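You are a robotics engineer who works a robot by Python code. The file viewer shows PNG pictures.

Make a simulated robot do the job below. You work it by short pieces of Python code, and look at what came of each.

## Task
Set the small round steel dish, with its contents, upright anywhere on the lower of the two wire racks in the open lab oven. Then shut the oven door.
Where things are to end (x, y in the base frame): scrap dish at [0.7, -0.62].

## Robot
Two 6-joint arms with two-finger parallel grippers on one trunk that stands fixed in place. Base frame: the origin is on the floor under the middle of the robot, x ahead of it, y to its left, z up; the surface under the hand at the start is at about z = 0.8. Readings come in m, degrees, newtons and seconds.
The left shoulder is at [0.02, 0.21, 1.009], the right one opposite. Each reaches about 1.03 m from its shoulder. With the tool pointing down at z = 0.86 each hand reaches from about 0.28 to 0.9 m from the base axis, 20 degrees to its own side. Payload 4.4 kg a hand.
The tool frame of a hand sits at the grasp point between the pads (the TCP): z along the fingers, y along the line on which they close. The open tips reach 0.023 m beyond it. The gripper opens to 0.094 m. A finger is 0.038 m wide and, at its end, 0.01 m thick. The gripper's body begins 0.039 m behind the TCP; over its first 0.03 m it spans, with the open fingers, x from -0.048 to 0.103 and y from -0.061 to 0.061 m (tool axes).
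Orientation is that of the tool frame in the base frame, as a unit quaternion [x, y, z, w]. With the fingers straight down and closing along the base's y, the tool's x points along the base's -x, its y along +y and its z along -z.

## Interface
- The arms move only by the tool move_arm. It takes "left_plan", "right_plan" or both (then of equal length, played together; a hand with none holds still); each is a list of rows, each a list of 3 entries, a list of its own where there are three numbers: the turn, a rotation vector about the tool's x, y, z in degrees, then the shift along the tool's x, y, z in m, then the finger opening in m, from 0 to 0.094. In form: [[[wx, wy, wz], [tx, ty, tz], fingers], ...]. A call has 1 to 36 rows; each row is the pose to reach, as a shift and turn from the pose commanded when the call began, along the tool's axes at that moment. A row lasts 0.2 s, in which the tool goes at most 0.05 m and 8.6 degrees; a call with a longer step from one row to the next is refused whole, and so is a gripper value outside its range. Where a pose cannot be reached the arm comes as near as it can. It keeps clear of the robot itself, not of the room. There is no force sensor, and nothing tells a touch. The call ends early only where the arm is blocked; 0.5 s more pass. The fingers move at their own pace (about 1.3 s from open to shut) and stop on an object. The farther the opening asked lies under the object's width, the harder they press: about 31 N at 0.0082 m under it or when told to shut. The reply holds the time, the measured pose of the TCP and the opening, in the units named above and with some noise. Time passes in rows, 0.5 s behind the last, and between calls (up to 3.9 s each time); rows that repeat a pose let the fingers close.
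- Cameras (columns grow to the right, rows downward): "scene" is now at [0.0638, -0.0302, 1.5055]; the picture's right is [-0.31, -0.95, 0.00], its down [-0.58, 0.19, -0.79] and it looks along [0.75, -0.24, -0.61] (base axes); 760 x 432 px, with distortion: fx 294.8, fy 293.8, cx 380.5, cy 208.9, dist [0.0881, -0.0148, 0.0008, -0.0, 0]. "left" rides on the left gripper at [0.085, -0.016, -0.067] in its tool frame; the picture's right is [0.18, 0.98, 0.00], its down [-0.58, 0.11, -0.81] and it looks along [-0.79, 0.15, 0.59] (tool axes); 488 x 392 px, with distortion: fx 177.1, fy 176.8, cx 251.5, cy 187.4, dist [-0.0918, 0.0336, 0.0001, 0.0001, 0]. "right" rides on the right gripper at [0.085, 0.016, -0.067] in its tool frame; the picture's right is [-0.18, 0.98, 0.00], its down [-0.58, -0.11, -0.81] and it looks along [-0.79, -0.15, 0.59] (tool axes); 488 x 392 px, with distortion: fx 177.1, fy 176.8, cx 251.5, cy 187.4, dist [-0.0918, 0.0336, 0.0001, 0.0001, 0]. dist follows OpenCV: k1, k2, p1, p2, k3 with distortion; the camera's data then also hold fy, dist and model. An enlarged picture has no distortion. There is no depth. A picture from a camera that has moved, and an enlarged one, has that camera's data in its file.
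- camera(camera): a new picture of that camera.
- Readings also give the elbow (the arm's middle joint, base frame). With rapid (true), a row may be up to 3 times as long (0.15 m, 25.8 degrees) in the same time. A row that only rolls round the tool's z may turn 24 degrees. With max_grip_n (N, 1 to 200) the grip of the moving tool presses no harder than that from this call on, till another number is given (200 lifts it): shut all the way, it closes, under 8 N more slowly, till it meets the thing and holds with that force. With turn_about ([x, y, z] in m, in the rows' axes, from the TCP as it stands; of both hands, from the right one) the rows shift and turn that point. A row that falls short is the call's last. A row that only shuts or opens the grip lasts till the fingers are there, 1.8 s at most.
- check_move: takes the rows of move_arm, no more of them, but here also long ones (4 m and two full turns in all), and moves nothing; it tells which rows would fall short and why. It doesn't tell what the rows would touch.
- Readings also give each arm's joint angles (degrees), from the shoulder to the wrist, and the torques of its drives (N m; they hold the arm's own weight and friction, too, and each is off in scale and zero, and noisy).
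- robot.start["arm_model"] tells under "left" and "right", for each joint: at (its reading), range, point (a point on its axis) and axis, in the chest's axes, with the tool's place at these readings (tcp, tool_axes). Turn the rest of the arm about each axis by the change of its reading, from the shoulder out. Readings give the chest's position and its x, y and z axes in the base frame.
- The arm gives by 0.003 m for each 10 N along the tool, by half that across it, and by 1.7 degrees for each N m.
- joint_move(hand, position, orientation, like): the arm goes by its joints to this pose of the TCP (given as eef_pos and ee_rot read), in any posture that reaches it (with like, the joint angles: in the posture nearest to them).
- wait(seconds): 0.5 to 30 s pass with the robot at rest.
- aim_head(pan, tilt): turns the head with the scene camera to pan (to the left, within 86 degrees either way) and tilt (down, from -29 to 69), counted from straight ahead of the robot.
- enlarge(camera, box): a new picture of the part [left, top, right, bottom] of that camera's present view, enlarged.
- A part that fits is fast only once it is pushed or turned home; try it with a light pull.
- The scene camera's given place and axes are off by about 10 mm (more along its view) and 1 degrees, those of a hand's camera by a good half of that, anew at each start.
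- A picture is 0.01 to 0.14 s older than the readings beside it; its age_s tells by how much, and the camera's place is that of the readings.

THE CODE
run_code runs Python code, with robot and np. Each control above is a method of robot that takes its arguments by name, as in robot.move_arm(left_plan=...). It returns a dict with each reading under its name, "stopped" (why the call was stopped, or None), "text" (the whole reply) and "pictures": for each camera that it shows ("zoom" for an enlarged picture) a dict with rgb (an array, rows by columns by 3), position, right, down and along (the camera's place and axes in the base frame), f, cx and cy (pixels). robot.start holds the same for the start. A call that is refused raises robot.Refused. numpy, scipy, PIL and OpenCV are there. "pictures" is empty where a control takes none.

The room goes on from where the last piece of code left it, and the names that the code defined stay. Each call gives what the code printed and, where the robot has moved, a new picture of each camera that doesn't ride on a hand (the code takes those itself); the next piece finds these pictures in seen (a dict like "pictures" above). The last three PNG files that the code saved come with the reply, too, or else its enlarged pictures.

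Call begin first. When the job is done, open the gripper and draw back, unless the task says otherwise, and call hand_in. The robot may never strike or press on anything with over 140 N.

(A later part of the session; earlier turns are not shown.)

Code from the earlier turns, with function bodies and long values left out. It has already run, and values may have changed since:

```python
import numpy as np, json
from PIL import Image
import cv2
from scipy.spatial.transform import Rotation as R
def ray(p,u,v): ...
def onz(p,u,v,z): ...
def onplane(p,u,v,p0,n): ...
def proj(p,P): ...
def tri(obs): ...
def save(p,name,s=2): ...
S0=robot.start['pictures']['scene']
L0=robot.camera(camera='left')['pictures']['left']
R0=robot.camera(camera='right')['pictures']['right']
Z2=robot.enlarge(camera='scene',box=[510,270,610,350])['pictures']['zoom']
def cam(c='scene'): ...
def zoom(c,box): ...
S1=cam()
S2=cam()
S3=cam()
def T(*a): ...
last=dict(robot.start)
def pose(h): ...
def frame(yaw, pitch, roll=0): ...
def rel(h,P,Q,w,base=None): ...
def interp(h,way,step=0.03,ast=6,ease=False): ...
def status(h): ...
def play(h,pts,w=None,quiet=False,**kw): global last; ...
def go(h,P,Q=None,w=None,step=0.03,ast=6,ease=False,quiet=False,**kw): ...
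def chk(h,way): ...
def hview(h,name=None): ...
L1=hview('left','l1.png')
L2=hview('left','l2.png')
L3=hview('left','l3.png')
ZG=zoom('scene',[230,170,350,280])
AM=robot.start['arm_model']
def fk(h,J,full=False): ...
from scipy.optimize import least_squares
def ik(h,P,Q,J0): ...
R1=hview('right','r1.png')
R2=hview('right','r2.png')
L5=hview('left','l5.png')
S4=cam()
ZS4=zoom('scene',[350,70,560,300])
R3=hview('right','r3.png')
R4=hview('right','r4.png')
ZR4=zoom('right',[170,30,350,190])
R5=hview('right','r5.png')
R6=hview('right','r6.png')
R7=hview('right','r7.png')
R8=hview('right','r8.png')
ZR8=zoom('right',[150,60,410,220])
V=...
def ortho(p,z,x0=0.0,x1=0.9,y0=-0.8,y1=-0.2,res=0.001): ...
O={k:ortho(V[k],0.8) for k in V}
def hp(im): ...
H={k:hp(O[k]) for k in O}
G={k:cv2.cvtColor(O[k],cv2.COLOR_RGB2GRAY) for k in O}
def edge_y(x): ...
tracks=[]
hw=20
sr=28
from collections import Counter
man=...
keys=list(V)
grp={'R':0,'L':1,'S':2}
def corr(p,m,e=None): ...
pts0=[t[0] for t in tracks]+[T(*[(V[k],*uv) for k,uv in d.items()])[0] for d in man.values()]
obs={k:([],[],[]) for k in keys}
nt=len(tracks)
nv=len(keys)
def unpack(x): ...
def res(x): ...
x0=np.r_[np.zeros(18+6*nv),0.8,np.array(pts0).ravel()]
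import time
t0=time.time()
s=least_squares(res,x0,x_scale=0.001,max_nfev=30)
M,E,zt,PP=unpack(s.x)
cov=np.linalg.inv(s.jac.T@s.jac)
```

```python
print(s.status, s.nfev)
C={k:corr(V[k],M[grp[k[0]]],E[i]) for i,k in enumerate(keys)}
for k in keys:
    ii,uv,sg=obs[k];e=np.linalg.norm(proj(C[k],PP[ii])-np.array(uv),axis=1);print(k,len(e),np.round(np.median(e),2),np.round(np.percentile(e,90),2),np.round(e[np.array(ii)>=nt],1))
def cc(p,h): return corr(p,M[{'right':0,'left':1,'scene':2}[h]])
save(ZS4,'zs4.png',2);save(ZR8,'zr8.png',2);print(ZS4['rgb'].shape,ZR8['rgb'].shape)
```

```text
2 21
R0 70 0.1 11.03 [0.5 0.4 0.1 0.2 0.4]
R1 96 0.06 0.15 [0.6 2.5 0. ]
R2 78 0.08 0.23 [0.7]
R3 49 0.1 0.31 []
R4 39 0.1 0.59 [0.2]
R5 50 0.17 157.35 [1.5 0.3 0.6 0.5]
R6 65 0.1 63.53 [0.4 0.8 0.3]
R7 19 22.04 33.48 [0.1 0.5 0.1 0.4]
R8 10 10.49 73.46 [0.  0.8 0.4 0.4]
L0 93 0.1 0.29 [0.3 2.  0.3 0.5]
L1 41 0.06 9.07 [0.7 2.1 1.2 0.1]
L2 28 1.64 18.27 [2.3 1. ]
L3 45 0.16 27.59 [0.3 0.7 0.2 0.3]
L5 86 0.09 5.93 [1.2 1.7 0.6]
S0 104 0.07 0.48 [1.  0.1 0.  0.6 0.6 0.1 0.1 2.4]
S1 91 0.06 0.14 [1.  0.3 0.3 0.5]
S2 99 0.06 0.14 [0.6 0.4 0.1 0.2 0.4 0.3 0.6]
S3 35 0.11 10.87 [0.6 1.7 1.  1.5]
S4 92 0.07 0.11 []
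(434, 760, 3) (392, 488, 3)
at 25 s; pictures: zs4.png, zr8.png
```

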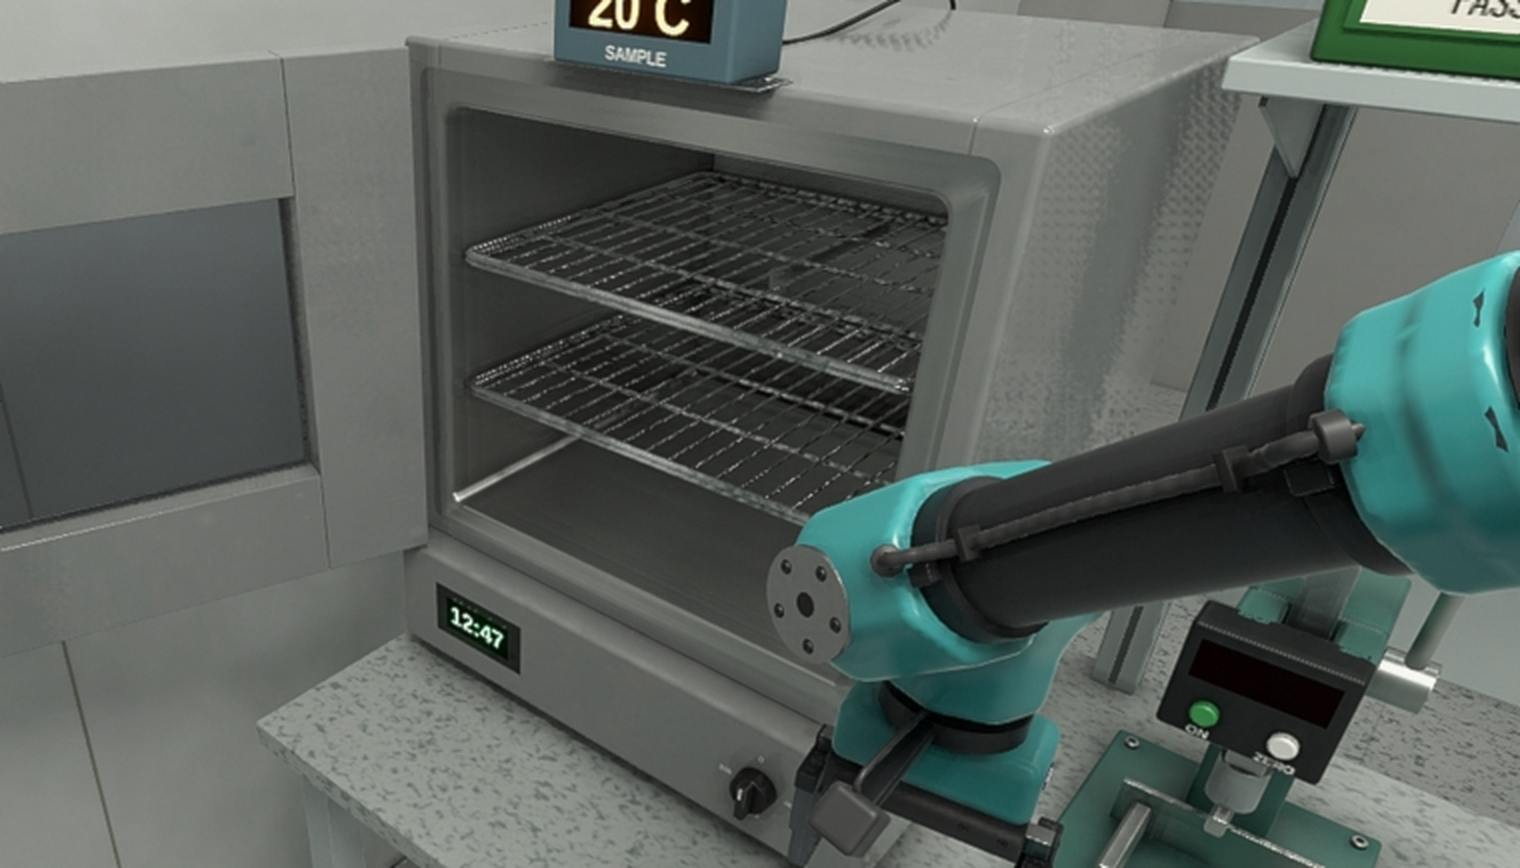

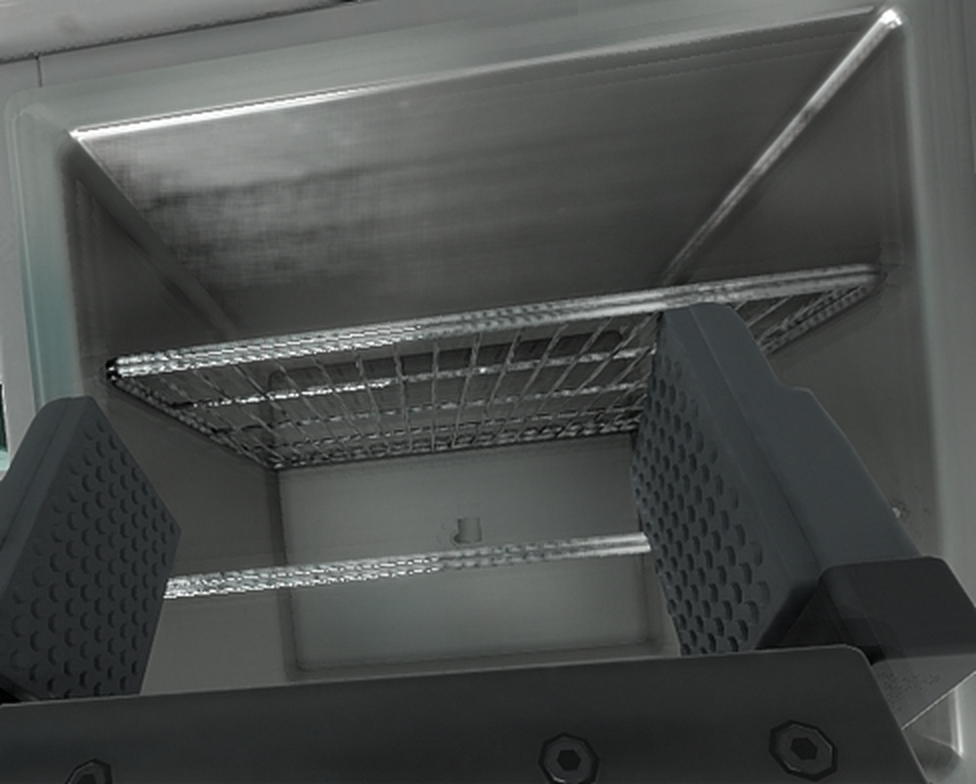

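```python
def TC(**d): return T(*[(C[k],*uv) for k,uv in d.items()])
pt={}
pt['lfl']=TC(S0=(888,283),S1=(311,304),S2=(668,372),R8=(769,216),R7=(746,216),L1=(468,274),L2=(478,269),L3=(581,324))
pt['lfr']=TC(R8=(352,264),R7=(381,218),R6=(465,383),R0=(455,243),L1=(232,206),L2=(207,219))
pt['ufl']=TC(S0=(896,209),S1=(257,215),S2=(663,304),L1=(463,334),L2=(474,335),L3=(574,400),R1=(851,513),R6=(812,478))
pt['ufr']=TC(L1=(219,292),L2=(205,311),R0=(443,320),S0=(1162,301))
pt['floorL']=TC(S0=(870,345),S1=(337,381),S2=(667,432),R8=(777,81),R7=(737,121),R6=(775,293),L1=(481,220),L2=(496,203),L3=(597,250))
pt['floorR']=TC(R8=(338,140),R7=(382,109),L3=(317,198),L2=(208,118),R6=(468,275))
pt['lbr']=TC(R8=(446,314),L2=(258,253))
pt['hingeb']=TC(R7=(762,66),R6=(790,254),L3=(620,214),L2=(512,178),L1=(497,198))
pt['hinget']=TC(R7=(853,482),R8=(856,545),R6=(946,675))
pt['ovbr']=TC(S0=(1073,587),R0=(453,100),S2=(884,620),R6=(424,137),R5=(464,298),R4=(610,336),R2=(585,306),L3=(277,51))
pt['knob']=TC(R6=(499,171),R5=(541,366),R1=(570,241),L3=(344,108),S2=(828,574))
pt['winbl']=TC(S0=(622,340),S2=(374,480),S3=(968,492),L1=(716,229),L2=(795,225),L5=(719,298))
for k,v in pt.items():print(k,v)
# dish rim
cR4=cc(ZR4,'right');cZ2=cc(Z2,'scene')
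rimR4=np.array([(226,503),(232,470),(260,438),(300,420),(350,414),(400,421),(440,442),(465,475),(471,505),(458,540),(425,567),(350,584),(280,569),(240,540)])/1.5
rimZ2=np.array([(277,200),(290,170),(330,150),(380,156),(440,186),(480,226),(497,270),(480,307),(440,323),(385,314),(330,283),(290,240)])
def fr(x):
    a=np.linspace(0,2*np.pi,1440);c=np.stack([x[0]+x[3]*np.cos(a),x[1]+x[3]*np.sin(a),np.full_like(a,x[2])],1);o=[]
    for p,uv in [(cR4,rimR4),(cZ2,rimZ2)]:
        q=proj(p,c);o+=[np.linalg.norm(q-w,axis=1).min() for w in uv]
    return o
d=least_squares(fr,[0.355,-0.59,0.835,0.043],diff_step=1e-3,x_scale=.001);print(d.x,np.round(d.fun,1))
```

```text
lfl (array([ 0.8672, -0.5095,  1.0921]), [0.0031, 0.0025, 0.0012, 0.0018, 0.0043, 0.0028, 0.0044, 0.0015])
lfr (array([ 0.491 , -0.6145,  1.0931]), [0.0013, 0.003, 0.001, 0.0003, 0.0026, 0.0022])
ufl (array([ 0.8726, -0.5105,  1.21  ]), [0.0017, 0.0014, 0.003, 0.0029, 0.002, 0.0019, 0.0023, 0.0028])
ufr (array([ 0.4899, -0.6111,  1.2146]), [0.0041, 0.0028, 0.0021, 0.0039])
floorL (array([ 0.8704, -0.4939,  0.9794]), [0.0021, 0.0016, 0.0028, 0.0025, 0.0017, 0.0028, 0.0018, 0.0011, 0.0016])
floorR (array([ 0.4909, -0.6004,  0.976 ]), [0.0012, 0.003, 0.0012, 0.0027, 0.002])
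lbr (array([ 0.5948, -0.9895,  1.0888]), [0.0021, 0.0021])
hingeb (array([ 0.8785, -0.4654,  0.9359]), [0.0026, 0.0014, 0.0047, 0.0044, 0.0024])
hinget (array([ 0.8736, -0.4618,  1.376 ]), [0.0008, 0.0009, 0.0004])
ovbr (array([ 0.4327, -0.5885,  0.8186]), [0.0043, 0.0047, 0.0018, 0.0052, 0.002, 0.0007, 0.0025, 0.0016])
knob (array([ 0.5112, -0.5514,  0.8753]), [0.0009, 0.0022, 0.0007, 0.0017, 0.0022])
winbl (array([ 0.9124, -0.0774,  1.0435]), [0.0029, 0.0019, 0.0016, 0.004, 0.0021, 0.0012])
[ 0.3547 -0.5853  0.8411  0.0457] [1.7 1.9 1.6 1.9 1.9 0.7 0.  0.7 2.9 4.8 4.6 2.9 1.3 0.7 0.1 3.7 2.2 2.6
 2.4 1.4 0.5 0.8 3.1 2.4 0.9 0.8]
at 25 s; pictures: none, as the robot has not moved
```

```python
ang=np.radians(15.5);U=np.array([np.cos(ang),np.sin(ang),0]);D=np.array([np.sin(ang),-np.cos(ang),0]);Zv=np.array([0,0,1.])
F0=np.array([0.680,-0.562,0])
def ov(P): P=np.array(P)-F0;return np.array([P@U,P@D,P[2]])
def wo(u,d,z): return F0+u*U+d*D+z*Zv
for k,v in pt.items():print(k,ov(v[0]))
for n,X in zip(man,PP[nt:]):print(n,ov(X))
print('goal',ov([0.7,-0.62,1.1]),'dish',ov([0.355,-0.585,0.8]))
for P,Q in [(wo(0,0.055,1.13),frame(-74.5,15,180)),(wo(0,-0.1,1.14),frame(-74.5,15,180)),(wo(-0.03,-0.17,0.835),frame(-74.5,15,180)),(wo(-0.03,-0.27,0.84),frame(-74.5,15,180)),(wo(-0.05,-0.2,1.0),frame(-74.5,15,180))]:
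    J,e=ik('right',np.array(P),Q,last['right_joint angles']);print(P,J,round(e,4),fk('right',J,True)[2][3])
```

```text
lfl [ 0.1945 -0.0006  1.0921]
lfr [-0.1961  0.      1.0931]
ufl [0.1994 0.0019 1.21  ]
ufr [-0.1963 -0.0035  1.2146]
floorL [ 0.2017 -0.0148  0.9794]
floorR [-0.1925 -0.0136  0.976 ]
lbr [-0.1964  0.3892  1.0888]
hingeb [ 0.2171 -0.0401  0.9359]
hinget [ 0.2133 -0.0448  1.376 ]
ovbr [-0.2454 -0.0405  0.8186]
knob [-0.1598 -0.0553  0.8753]
winbl [ 0.3534 -0.4048  1.0435]
tcorner [ 0.2614 -0.2243  0.7995]
screw1 [-0.3486  0.0624  0.8248]
screw2 [-0.5174  0.0629  0.825 ]
green [-0.403   0.0665  1.0208]
white [-0.448   0.0669  1.0209]
ovtl [ 0.2322 -0.0238  1.3779]
doorbf [ 0.3872 -0.5     0.9322]
doortf [ 0.3819 -0.5048  1.375 ]
goal [0.0038 0.0612 1.1   ] dish [-0.3193 -0.0647  0.8   ]
[ 0.6947 -0.615   1.13  ] [  17.6513   33.0011    0.       92.7593 -114.1348   66.9095  126.7629] 0.0 [ 0.295  -0.4179  1.3268]
[ 0.6533 -0.4656  1.14  ] [   4.6245   28.0277    0.      108.8647 -107.5236   80.0143  133.9132] 0.0 [ 0.2746 -0.3631  1.372 ]
[ 0.6057 -0.4062  0.835 ] [  11.2148   53.2999    0.      120.2472 -116.5197   91.4942  168.9339] 0.0 [ 0.4113 -0.3663  1.2145]
[ 0.5789 -0.3098  0.84  ] [  -0.0018   54.8821    0.      124.1717 -104.5614   93.7125  172.    ] 0.0127 [ 0.4256 -0.2895  1.2307]
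[ 0.5784 -0.3826  1.    ] [   1.9534   34.9042    0.      128.186  -107.4851   89.3226  158.5679] 0.0 [ 0.3206 -0.3419  1.3442]
at 25 s; pictures: none, as the robot has not moved
```

```python
for hd in [-65,-58,-50]:
  for u in [-0.1,-0.03,0.05]:
    for d,z in [(-0.17,0.835),(-0.25,0.85)]:
        J,e=ik('right',wo(u,d,z),frame(hd,15,180),last['right_joint angles']);print(hd,u,d,np.round(J),round(e,4))
chk('right',[(wo(-0.03,-0.22,1.08),frame(-60,15,180))])
go('right',wo(-0.03,-0.22,1.08),frame(-60,15,180))
Z=zoom('scene',[290,130,450,290]);save(Z,'z.png',2)
Z=zoom('left',[60,100,260,260]);save(Z,'z2.png',2)
R9=hview('right','r9.png')
```

```text
-65 -0.1 -0.17 [  19.   49.    0.  133. -133.   94.  172.] 0.0074
-65 -0.1 -0.25 [   8.   48.    0.  138. -122.   95.  172.] 0.0307
-65 -0.03 -0.17 [  14.   52.    0.  124. -128.   90.  168.] 0.0
-65 -0.03 -0.25 [   5.   52.    0.  129. -119.   94.  172.] 0.0023
-65 0.05 -0.17 [  10.   56.    0.  111. -124.   86.  161.] 0.0
-65 0.05 -0.25 [   2.   56.    0.  115. -116.   90.  164.] 0.0
-58 -0.1 -0.17 [  22.   49.    0.  135. -143.   95.  172.] 0.0
-58 -0.1 -0.25 [  12.   48.    0.  140. -132.   97.  172.] 0.0234
-58 -0.03 -0.17 [  17.   51.    0.  125. -137.   90.  167.] 0.0
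-58 -0.03 -0.25 [   7.   52.    0.  131. -128.   94.  171.] 0.0
-58 0.05 -0.17 [  12.   55.    0.  113. -133.   84.  161.] 0.0
-58 0.05 -0.25 [   4.   55.    0.  118. -125.   88.  164.] 0.0
-50 -0.1 -0.17 [  25.   48.    0.  136. -154.   94.  169.] 0.0
-50 -0.1 -0.25 [  16.   48.    0.  142. -144.   99.  172.] 0.0102
-50 -0.03 -0.17 [  20.   50.    0.  127. -148.   88.  166.] 0.0
-50 -0.03 -0.25 [  10.   51.    0.  133. -139.   93.  170.] 0.0
-50 0.05 -0.17 [  15.   54.    0.  115. -143.   82.  160.] 0.0
-50 0.05 -0.25 [   6.   54.    0.  120. -135.   87.  163.] 0.0
every row is in reach
right t 27.1 pos [ 0.5916 -0.3579  1.079 ] err [-0.0007  0.0001 -0.001 ] aerr 0.22 w 0.0939 
  J [-1.0, 25.6, 0.0, 129.9, -116.6, 81.2, 148.5] 
  T [-7.58, -23.08, 0.25, -7.54, -0.72, 0.94, 0.07] elbow [0.2567, -0.3426, 1.3906] stopped None
at 27 s; pictures: scene, z.png, z2.png, r9.png
```

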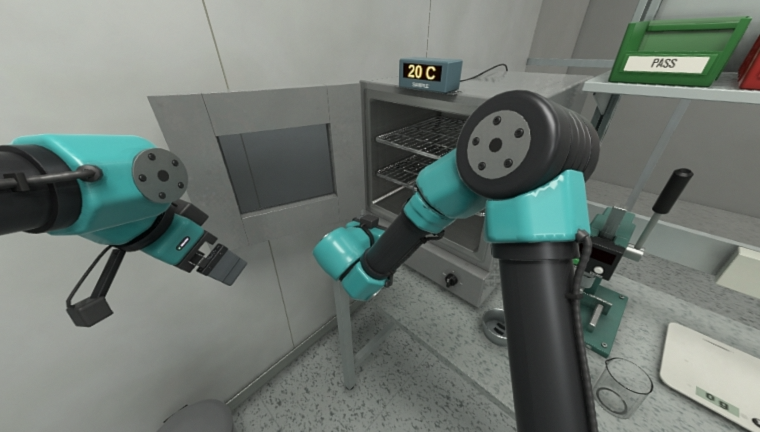

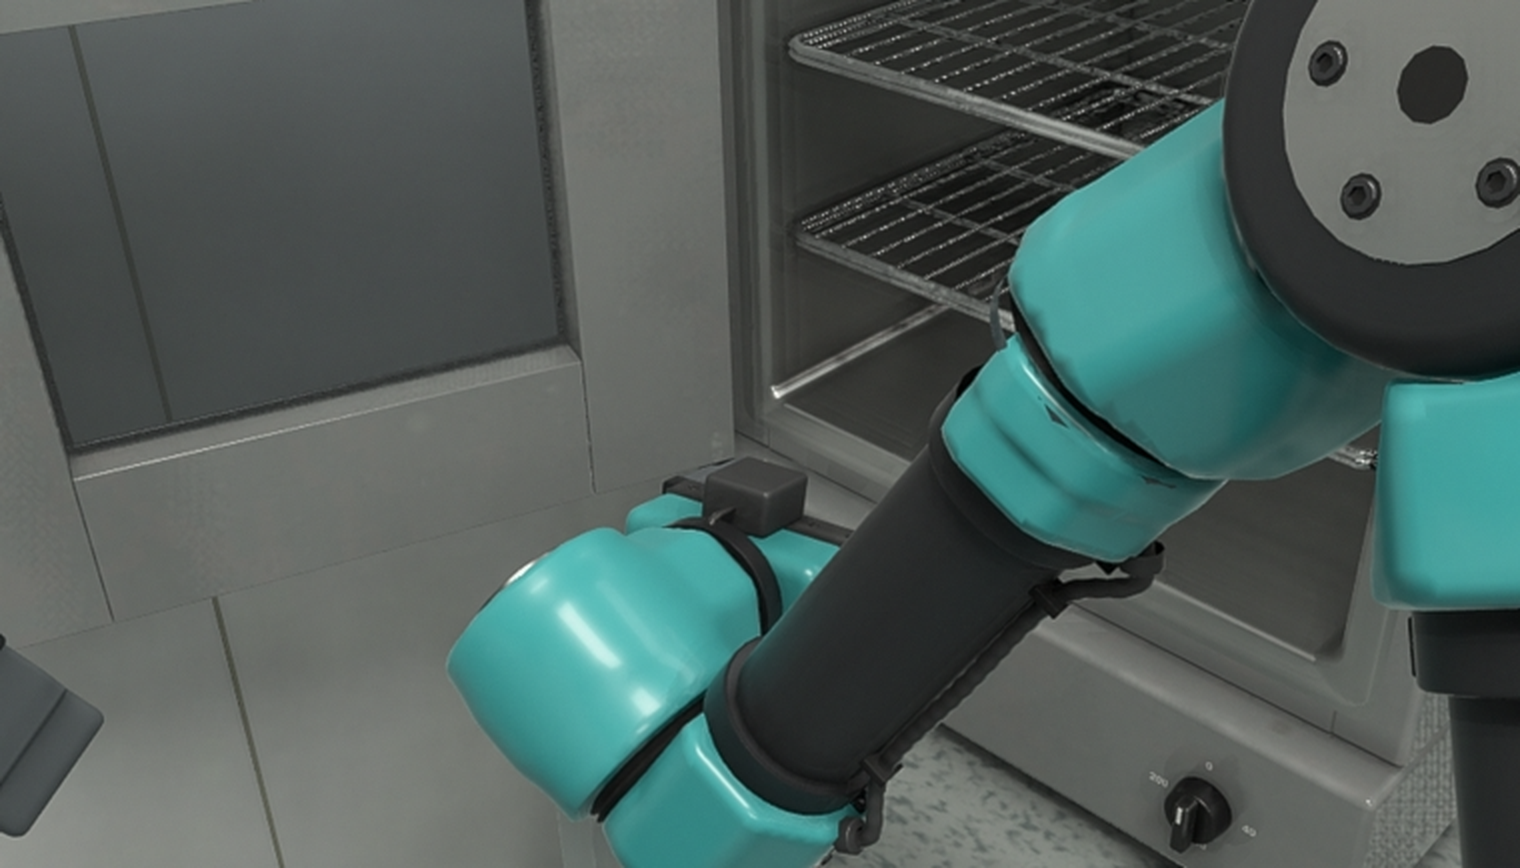

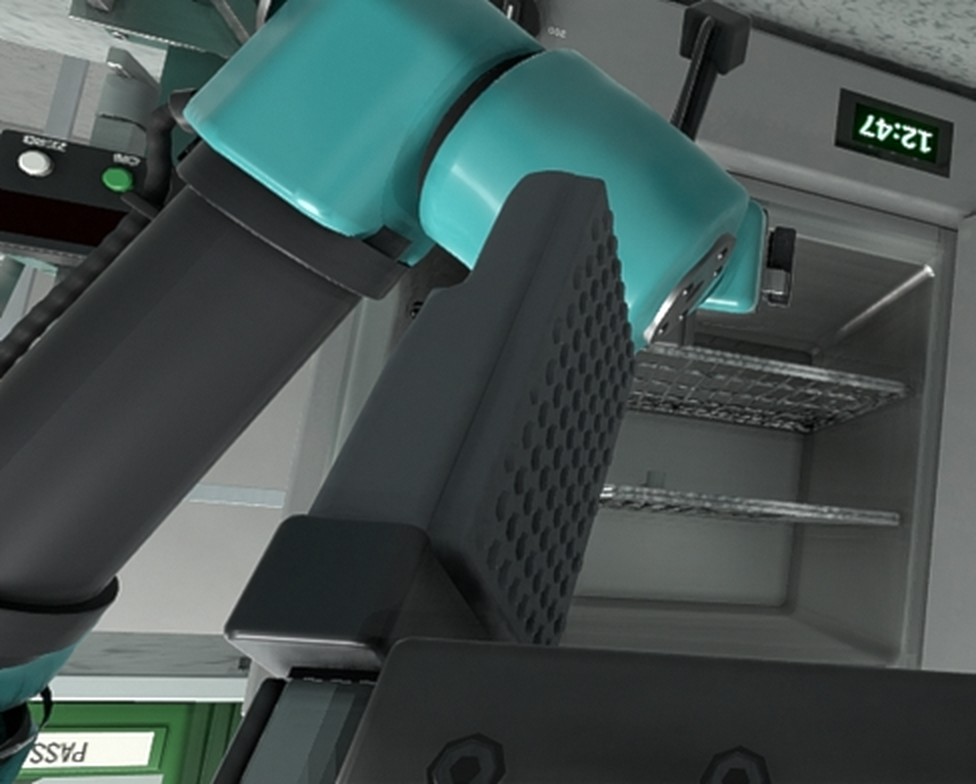

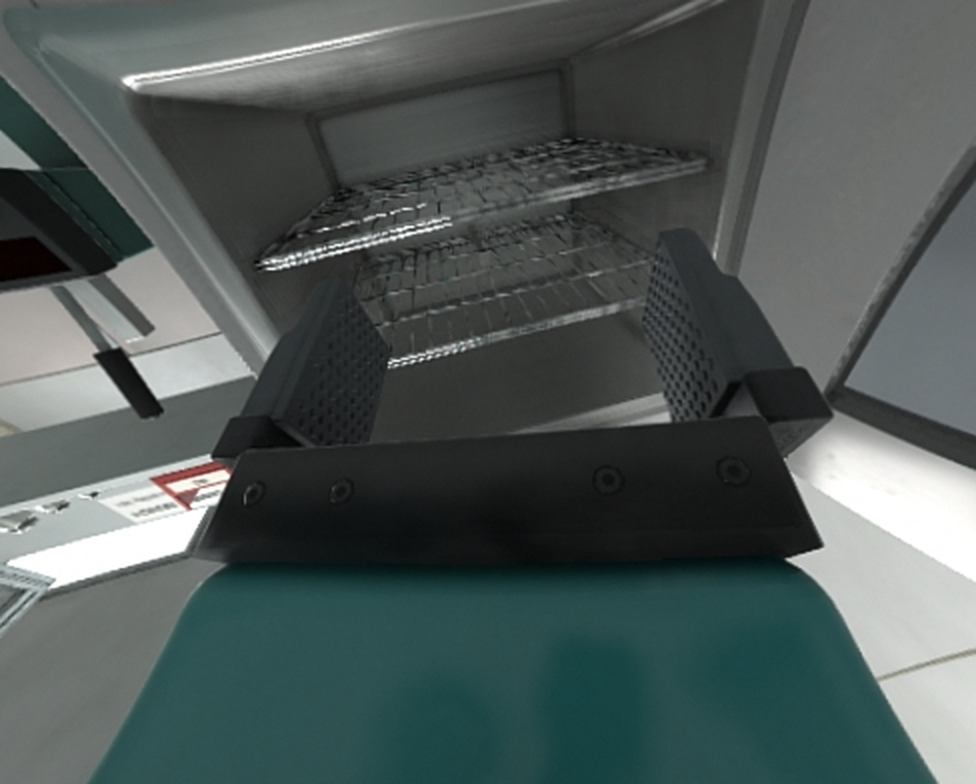

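```python
cZG=cc(ZG,'scene');P,Q=L3['tcp'];print(Q.inv().apply(cZG['position']-P))
def toolpt(u,v,y):
    X=onplane(cZG,u/2-.25,v/2-.25,P+Q.apply([0,y,0]),Q.apply([0,1,0]));return Q.inv().apply(X-P)
for n,(u,v),y in [('fingertip a',(1104,513),-0.057),('fingertip b',(1028,640),-0.057),('rail a',(950,385),-0.055),('rail b',(836,574),-0.055),('teal a',(885,350),-0.055),('teal b',(765,535),-0.055),('box ft',(895,257),-0.016),('box fb',(860,319),-0.016),('box rt',(803,197),-0.016),('cam f',(544,755),-0.032),('cam t',(503,679),-0.032),('cam b',(465,815),-0.032),('cam r',(430,730),-0.032),('stalk0',(558,460),-0.016),('stalk1',(500,679),-0.02),('fbase a',(960,417),-0.06),('fbase b',(915,594),-0.06)]:
    print(n,toolpt(u,v,y))
```

```text
[-0.0177 -0.4484 -0.4457]
fingertip a [-0.02   -0.057   0.0234]
fingertip b [ 0.0174 -0.057   0.0238]
rail a [-0.0272 -0.055  -0.0465]
rail b [ 0.0235 -0.055  -0.0453]
teal a [-0.0262 -0.055  -0.0699]
teal b [ 0.0225 -0.055  -0.0707]
box ft [-0.0476 -0.016  -0.0464]
box fb [-0.0303 -0.016  -0.0452]
box rt [-0.0472 -0.016  -0.0806]
cam f [ 0.0896 -0.032  -0.0697]
cam t [ 0.0768 -0.032  -0.0913]
cam b [ 0.1073 -0.032  -0.0796]
cam r [ 0.0921 -0.032  -0.1004]
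stalk0 [ 0.0312 -0.016  -0.0982]
stalk1 [ 0.0798 -0.02   -0.0818]
fbase a [-0.022  -0.06   -0.0432]
fbase b [ 0.0192 -0.06   -0.0244]
at 27 s; pictures: none, as the robot has not moved
```

```python
DC=np.array([0.355,-0.585,0.84])
J0=[29.6, 8.9, 0.0, 137.9, -38.2, 28.6, 68.5]
for hd in [-45,-60,-75,-90]:
  for th in [60,70,80]:
    o=[]
    for back in [0,0.05,0.08]:
        P=DC-back*np.array([np.cos(np.radians(hd)),np.sin(np.radians(hd)),0])
        J,e=ik('right',P,frame(hd,th,180),J0);o.append(f"{np.round(J[[0,1,3,4,5,6]])} {e:.3f}")
    print(hd,th,*o)
for hd in [-45,-60,-75]:
  for th in [60,70,80]:
    J,e=ik('right',wo(0.03,-0.17,0.84),frame(hd,th,180),J0);print(hd,th,np.round(J),round(e,3))
```

```text
-45 60 [  55.   22.  136. -164.   25.  150.] 0.016 [  56.   20.  144. -164.   30.  150.] 0.025 [  56.   19.  147. -164.   31.  150.] 0.032
-45 70 [  55.   21.  135. -153.   14.  138.] 0.000 [  58.   19.  141. -163.   18.  147.] 0.000 [  58.   18.  145. -164.   21.  148.] 0.005
-45 80 [ 48.  21. 135. -98.  12.  92.] 0.000 [  52.   19.  142. -123.   12.  112.] 0.000 [  55.   17.  145. -135.   13.  123.] 0.000
-60 60 [  54.   23.  139. -155.   31.  156.] 0.000 [  53.   22.  146. -158.   36.  161.] 0.000 [  54.   22.  147. -160.   36.  162.] 0.019
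-60 70 [  52.   22.  137. -137.   20.  140.] 0.000 [  52.   20.  144. -145.   24.  149.] 0.000 [  52.   20.  147. -149.   26.  153.] 0.004
-60 80 [ 47.  21. 135. -96.  16. 105.] 0.000 [  48.   19.  142. -115.   16.  123.] 0.000 [  49.   18.  146. -124.   17.  132.] 0.000
-75 60 [  49.   23.  140. -138.   36.  158.] 0.000 [  46.   23.  146. -139.   41.  164.] 0.000 [  44.   24.  147. -137.   41.  165.] 0.019
-75 70 [  48.   22.  138. -123.   25.  145.] 0.000 [  46.   21.  144. -128.   29.  153.] 0.000 [  44.   21.  147. -130.   31.  157.] 0.003
-75 80 [ 45.  22. 135. -91.  19. 117.] 0.000 [  44.   20.  142. -105.   20.  132.] 0.000 [  43.   20.  145. -112.   21.  141.] 0.000
-90 60 [  44.   24.  139. -121.   40.  161.] 0.000 [  39.   24.  144. -120.   43.  167.] 0.000 [  36.   25.  147. -120.   45.  170.] 0.000
-90 70 [  45.   23.  137. -109.   29.  149.] 0.000 [  40.   22.  142. -112.   32.  157.] 0.000 [  37.   23.  145. -113.   34.  162.] 0.000
-90 80 [ 43.  22. 134. -85.  22. 127.] 0.000 [ 40.  21. 140. -94.  23. 140.] 0.000 [ 38.  21. 143. -98.  24. 147.] 0.000
-45 60 [  13.   42.    0.  114. -108.   34.  128.] 0.0
-45 70 [ 11.  42.   0. 110. -82.  30. 106.] 0.0
-45 80 [ 10.  43.   0. 103. -52.  33.  79.] 0.0
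-60 60 [ 10.  44.   0. 112. -95.  40. 133.] 0.0
-60 70 [ 10.  43.   0. 108. -76.  35. 115.] 0.0
-60 80 [  9.  44.   0. 102. -52.  36.  93.] 0.0
-75 60 [  8.  46.   0. 108. -83.  47. 137.] 0.0
-75 70 [  8.  45.   0. 105. -69.  41. 124.] 0.0
-75 80 [  8.  45.   0. 100. -50.  39. 107.] 0.0
at 27 s; pictures: none, as the robot has not moved
```

```python
def boxd(p,lo,hi):
    q=np.maximum(np.maximum(np.array(lo)-p,p-np.array(hi)),0);return np.linalg.norm(q)
OBS={'oven':([-0.247,-0.042,0.8],[0.247,0.5,1.38]),'knob':([-0.18,-0.075,0.855],[-0.14,0,0.9]),'tester':([-0.53,0.045,0.8],[-0.33,0.3,1.12]),'table':([-2,-0.224,0.77],[0.262,0.6,0.802]),'beaker':([-0.6,-0.11,0.8],[-0.5,-0.01,0.92])}
def armpts(h,J):
    P,Q,pts=fk(h,J,True)
    # forearm end: foot of wrist centre on the joint-5 axis
    m=AM[h];J2=list(J);a=pts[4];
    J3=np.array(J,float);J3[4]+=180;w2=fk(h,J3,True)[2][5];fe=(w2+pts[5])/2
    out=[(pts[1]+(pts[3]-pts[1])*t,0.06,'upper') for t in np.linspace(0.2,1,6)]+[(pts[3],0.085,'elbow')]
    out+=[(a+(fe-a)*t,0.05,'fore') for t in np.linspace(0,1,7)]+[(fe+(fe-pts[5])*0.2,0.05,'foreend'),(pts[5],0.06,'wrist'),(pts[6],0.045,'flange')]
    return out
def clear(h,J):
    o={}
    for n,(lo,hi) in OBS.items():
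        o[n]=min((round(float(boxd(ov(p),lo,hi)-r),3),nm) for p,r,nm in armpts(h,J))
    return o
def simpath(h,way,every=3):
    J=last[h+'_joint angles'];worst={}
    pts=interp(h,way)
    for i,(P,Q) in enumerate(pts):
        J,e=ik(h,P,Q,J)
        if e>0.002: print('short',i,P,e)
        for n,v in clear(h,J).items(): worst[n]=min(worst.get(n,(9,'')),v)
        if i%every==0 or i==len(pts)-1: print(i,P,np.round(J[[0,1,3,4,5,6]]))
    print(worst)
QG=frame(-62,75,180);HG=np.array([np.cos(np.radians(-62)),np.sin(np.radians(-62)),0])
way=[(wo(-0.15,-0.2,1.02),frame(-62,60,180)),(DC-0.05*HG+[0,0,0.08],QG),(DC-0.05*HG,QG),(DC,QG)]
simpath('right',way)
```

```text
0 [ 0.5785 -0.3644  1.0725] [  -0.   24.  131. -114.   76.  147.]
3 [ 0.5372 -0.3837  1.05  ] [   2.   17.  135. -104.   61.  141.]
6 [ 0.4958 -0.4029  1.0275] [  6.  13. 136. -90.  47. 129.]
9 [ 0.4444 -0.4422  0.995 ] [ 14.  10. 140. -86.  37. 121.]
12 [ 0.388  -0.4915  0.9575] [ 28.   8. 143. -91.  28. 117.]
15 [ 0.3315 -0.5409  0.92  ] [ 41.   9. 144. -94.  19. 109.]
18 [ 0.3315 -0.5409  0.84  ] [  50.   20.  143. -131.   20.  140.]
20 [ 0.355 -0.585  0.84 ] [  50.   21.  136. -119.   17.  127.]
{'oven': (0.046, 'wrist'), 'knob': (0.108, 'flange'), 'tester': (0.092, 'flange'), 'table': (0.096, 'flange'), 'beaker': (0.089, 'foreend')}
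at 27 s; pictures: none, as the robot has not moved
```

```python
play('right',interp('right',way[:2]))
Ra=hview('right','ra.png');Za=zoom('right',[180,40,340,200]);save(Za,'za.png',2)
Zs=zoom('scene',[440,260,560,370]);save(Zs,'zs.png',2)
```

```text
right t 30.8 pos [ 0.33   -0.5409  0.9194] err [-0.0015 -0.     -0.0006] aerr 0.15 w 0.0939 
  J [41.0, 8.7, 0.0, 144.4, -94.3, 19.4, 109.4] 
  T [-4.34, -20.3, -0.02, -5.76, -0.26, 0.07, 0.02] elbow [0.1061, -0.4359, 1.4099] stopped None
at 31 s; pictures: scene, ra.png, za.png, zs.png
```

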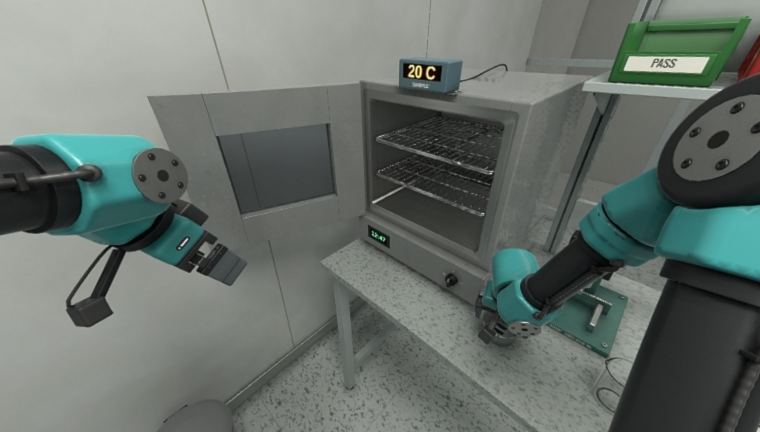

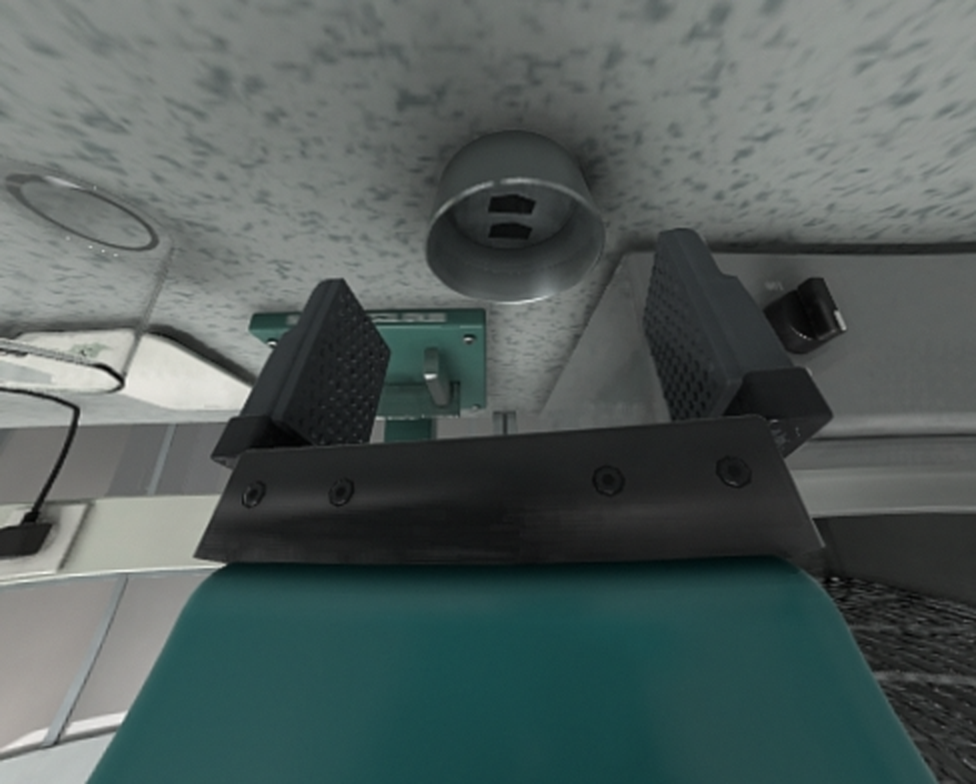

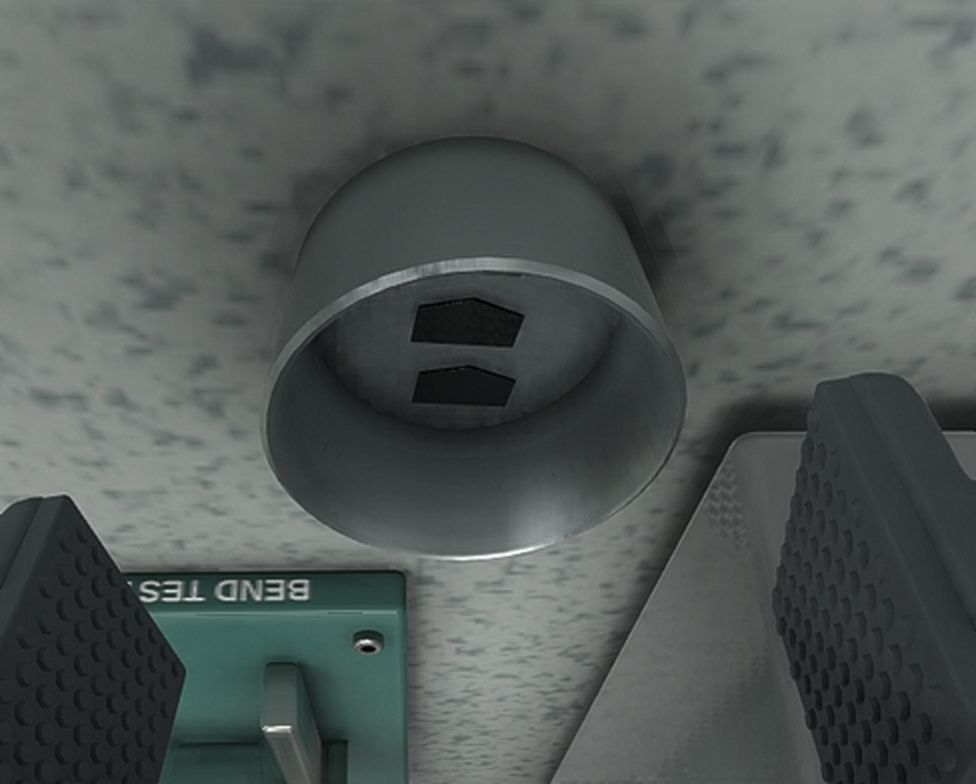

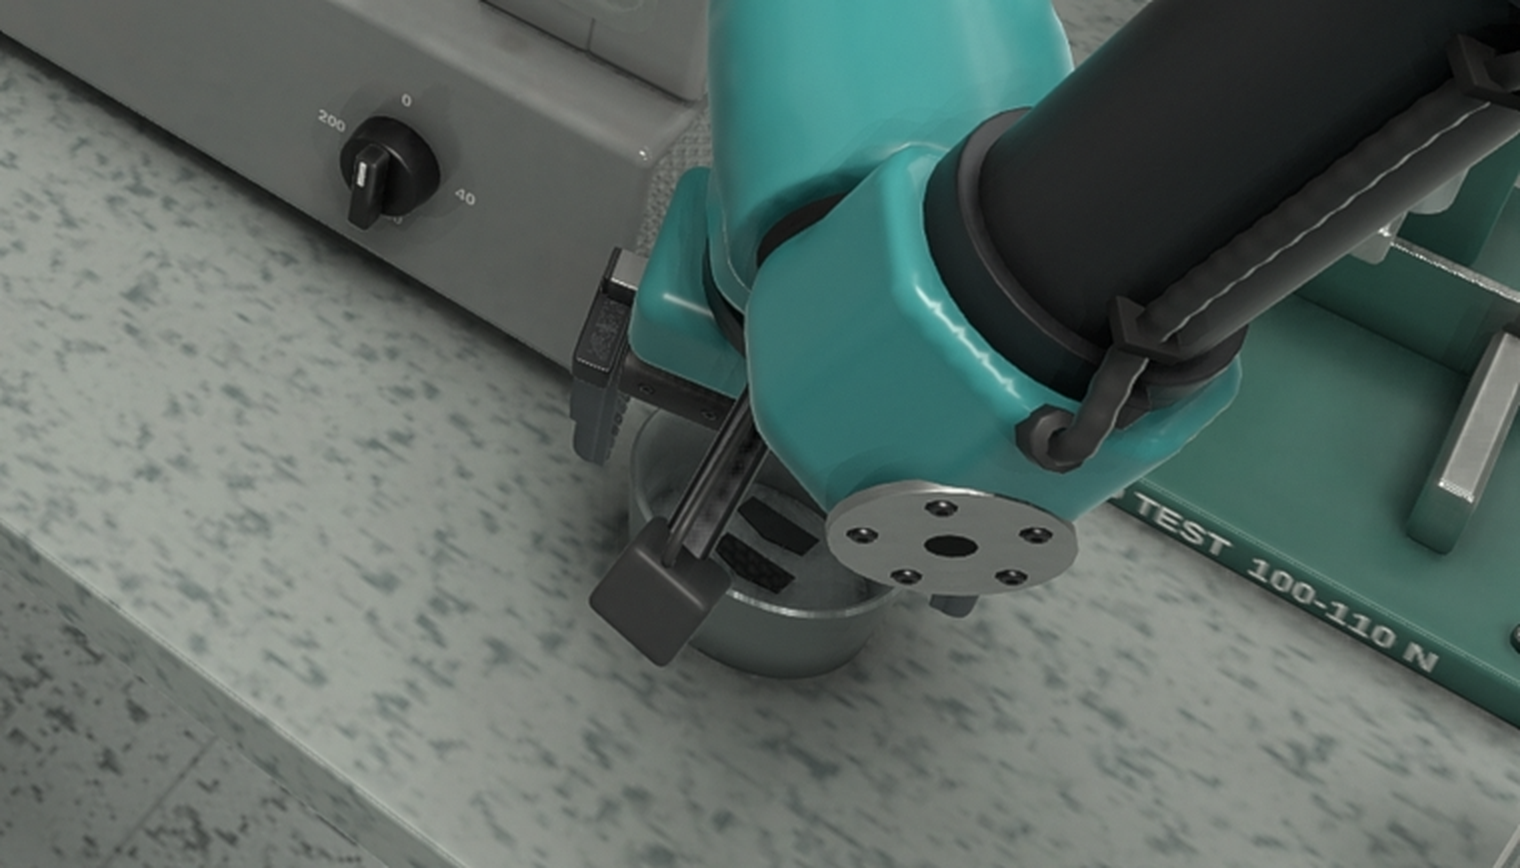

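```python
cZa=cc(Za,'right')
rimZa=np.array([(261,423),(272,372),(303,326),(360,284),(415,264),(480,256),(545,263),(605,282),(652,316),(679,358),(688,400),(677,447),(640,495),(580,537),(520,556),(470,560),(410,554),(340,530),(290,492),(268,458)])/2-.25
baseZa=np.array([(330,196),(380,158),(430,140),(475,135),(520,141),(570,163),(610,203)])/2-.25
def circ(sets,x0,fixz=None):
    def f(x):
        z=x[2] if fixz is None else fixz
        return np.array([np.linalg.norm(onz(p,u,v,z)[:2]-x[:2])-x[3] for p,uv in sets for u,v in uv]+[0 if fixz is None else x[2]-fixz])*1000
    s=least_squares(f,x0,x_scale=.001);return s.x,np.round(s.fun,1)
rimR5=np.array([(334,250),(352,222),(395,214),(435,232),(454,265),(438,294),(400,304),(355,287)])/2-.25
rimR6=np.array([(292,108),(305,84),(335,78),(370,96),(390,130),(378,157),(350,163),(312,145)])/2-.25
print(circ([(cZa,rimZa),(cR4,rimR4-.17),(cZ2,rimZ2)],[0.355,-0.585,0.84,0.045]))
print(circ([(cZa,rimZa),(cR4,rimR4-.17),(C['R5'],rimR5),(C['R6'],rimR6)],[0.355,-0.585,0.84,0.045]))
for z in [0.832,0.836,0.84,0.844]: print(circ([(cZa,rimZa)],[0.355,-0.585,0.84,0.045],z)[0])
print(circ([(cZa,baseZa)],[0.355,-0.585,0.84,0.045],0.803))
# finger check: projected pad corners
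P,Q=pose('right');cRa=cc(Ra,'right')
for y in [-.047,.047]:
    print(proj(cRa,P+Q.apply([[0.019,y,0.023],[-0.019,y,0.023]]))*2+.5, proj(Ra,P+Q.apply([[0.019,y,0.023],[-0.019,y,0.023]]))*2+.5)
```

```text
(array([ 0.3536, -0.5827,  0.8445,  0.0453]), array([ 0.3,  0.2,  0.5,  0.7,  0.6,  0.2, -0.4, -0.5, -0.8, -1.2, -1. ,
       -0.8, -0.8,  0.9,  1.2,  0.5, -0.4, -0.5, -0. ,  0.3, -1.8, -1.5,
       -0.9, -0.9, -0.8, -0. ,  0.3,  0.4,  1.3,  2.6,  3. ,  1.6, -0.4,
       -0.8,  0.1, -1.6, -1.5, -2. , -1.8, -0.8,  0.4,  0.7,  1.9,  1.9,
        1. ,  0.7,  0. ]))
(array([ 0.3544, -0.5829,  0.844 ,  0.0456]), array([ 0.8,  0.6,  0.7,  0.7,  0.5, -0.1, -0.8, -1. , -1.5, -1.9, -1.8,
       -1.6, -1.3,  0.5,  1.2,  0.6, -0. ,  0. ,  0.5,  0.9, -1.2, -1. ,
       -0.8, -0.9, -1.1, -0.6, -0.5, -0.5,  0.5,  1.9,  2.5,  1.6,  0.1,
       -0.2,  0.3,  0.2,  2.6,  3.4,  2.3, -1.5, -0.8,  0.1, -1.1, -1.1,
        1.3,  1.5,  1. , -1.1, -1.7, -2.1,  0. ]))
[ 0.3588 -0.5968  0.832   0.05  ]
[ 0.357  -0.5924  0.836   0.0485]
[ 0.3552 -0.588   0.84    0.0469]
[ 0.3534 -0.5835  0.844   0.0454]
(array([ 0.353 , -0.5844,  0.803 ,  0.0392]), array([ 0.1, -0.1, -0.1,  0. ,  0.1,  0.1, -0.1,  0. ]))
[[349.4316 274.2313]
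 [397.458  349.0331]] [[355.5027 289.168 ]
 [401.7144 359.4443]]
[[655.7895 227.9874]
 [639.9719 321.3344]] [[651.1825 242.9226]
 [637.5012 330.684 ]]
at 31 s; pictures: none, as the robot has not moved
```

```python
DC=np.array([0.3536,-0.5835,0.838])
go('right',DC-0.05*HG,QG,step=0.02,ease=True)
Rb=hview('right','rb.png');Zb=zoom('right',[140,60,360,230]);save(Zb,'zb.png',2)
def overlay(p,polys,name,s=2):
    im=cv2.resize(p['rgb'],None,fx=s,fy=s,interpolation=cv2.INTER_CUBIC)
    for X in polys:
        q=proj(p,X)*s+(s-1)/2
        for a in q:
            if np.all(np.abs(a)<5000): cv2.circle(im,tuple(np.round(a).astype(int)),1,(255,0,0),-1)
    Image.fromarray(im).save(name)
def circle(c,r,n=72):
    a=np.linspace(0,2*np.pi,n,endpoint=False);return np.stack([c[0]+r*np.cos(a),c[1]+r*np.sin(a),np.full(n,c[2])],1)
overlay(cc(Zb,'right'),[circle([0.3536,-0.5835,0.844],0.0453),circle([0.3536,-0.5835,0.803],0.039)],'zb.png')
```

```text
right t 32.9 pos [ 0.3279 -0.5385  0.8387] err [-0.0022  0.0009  0.0007] aerr 0.19 w 0.0939 
  J [50.2, 19.5, 0.0, 143.5, -132.3, 20.3, 140.7] 
  T [-4.75, -24.5, 0.2, -2.89, -0.31, 0.19, 0.04] elbow [0.1463, -0.4965, 1.3584] stopped None
at 33 s; pictures: scene, rb.png, zb.png
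```

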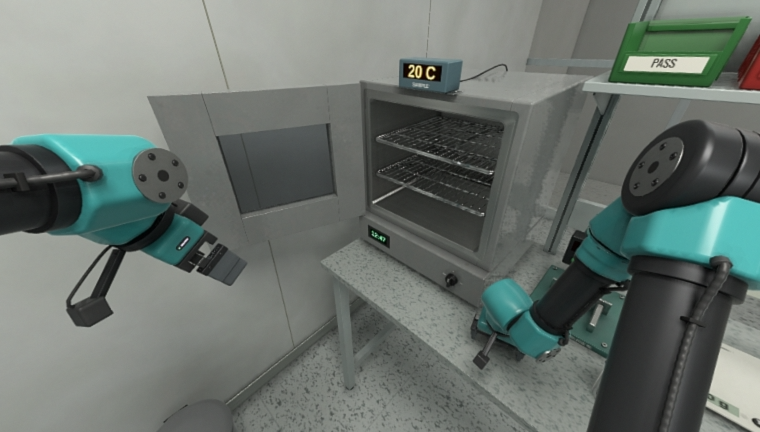

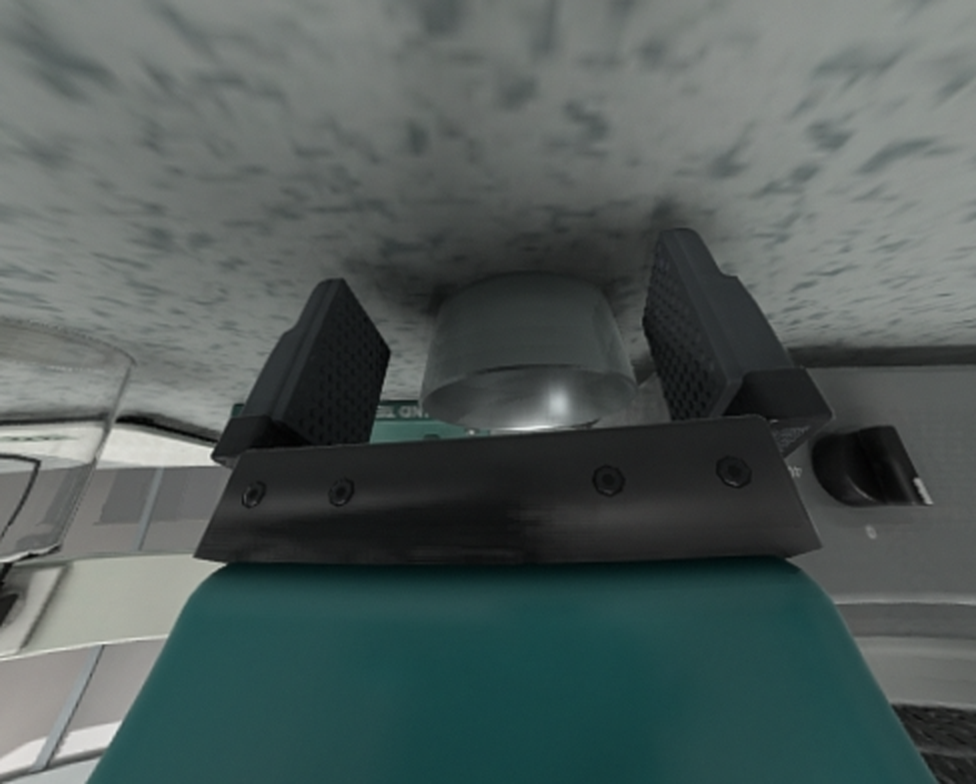

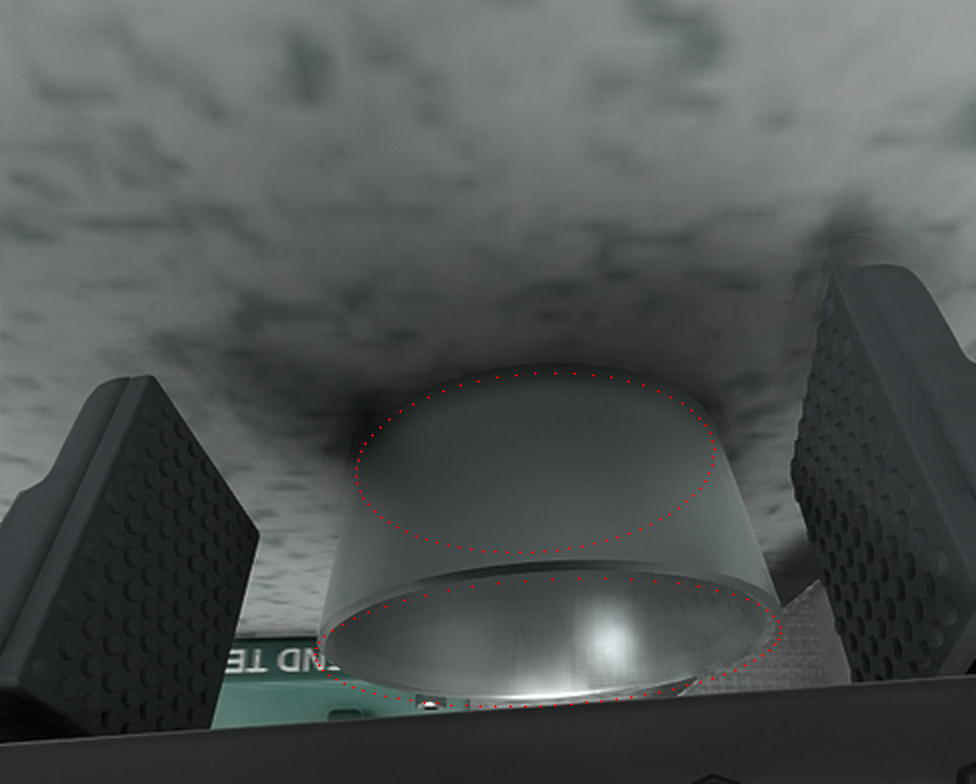

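```python
cZb=cc(Zb,'right')
rimZb=np.array([(321,648),(335,615),(380,591),(450,571),(550,560),(650,563),(730,580),(770,604),(779,625),(760,655),(700,681),(600,697),(500,698),(400,688),(345,672)])/2-.25
print(circ([(cZa,rimZa),(cZb,rimZb)],[0.355,-0.585,0.84,0.045]))
for z in [0.838,0.84,0.842]: print(circ([(cZb,rimZb)],[0.355,-0.585,0.84,0.045],z)[0])
LG=np.array([-HG[1],HG[0],0])
def lat(): return (DC-pose('right')[0])@LG,(DC-pose('right')[0])@HG
print(lat())
go('right',DC-0.036*HG+0.0012*LG,QG,step=0.005);print(lat())
Zb=zoom('right',[140,60,360,230]);overlay(cc(Zb,'right'),[circle([0.3536,-0.5835,0.842],0.0453)],'zb.png')
```

```text
(array([ 0.3553, -0.5859,  0.8414,  0.0468]), array([ 0.2,  0.1,  0.3,  0.4,  0.2, -0.3, -0.9, -1.1, -1.5, -1.9, -1.7,
       -1.5, -1.3,  0.4,  1. ,  0.3, -0.5, -0.5, -0.1,  0.3, -1. ,  0.5,
        1.5,  2.4,  2.2,  1.3, -0.1, -1.2, -1. ,  1.7,  4.8,  3.1, -2.2,
       -2.6, -1.4,  0. ]))
[ 0.3608 -0.5963  0.838   0.0511]
[ 0.358  -0.5898  0.84    0.0489]
[ 0.3552 -0.5832  0.842   0.0466]
(np.float64(0.001565532811109313), np.float64(0.05179806084224914))
right t 33.8 pos [ 0.3376 -0.55    0.8384] err [-0.0002  0.0012  0.0004] aerr 0.11 w 0.0939 
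  J [49.8, 20.1, 0.0, 141.7, -128.9, 19.5, 137.5] 
  T [-4.74, -25.39, 0.29, -3.02, -0.27, 0.13, 0.07] elbow [0.1475, -0.4969, 1.3573] stopped None
(np.float64(-0.001600135867584489), np.float64(0.03709028936534829))
at 34 s; pictures: scene, zb.png
```

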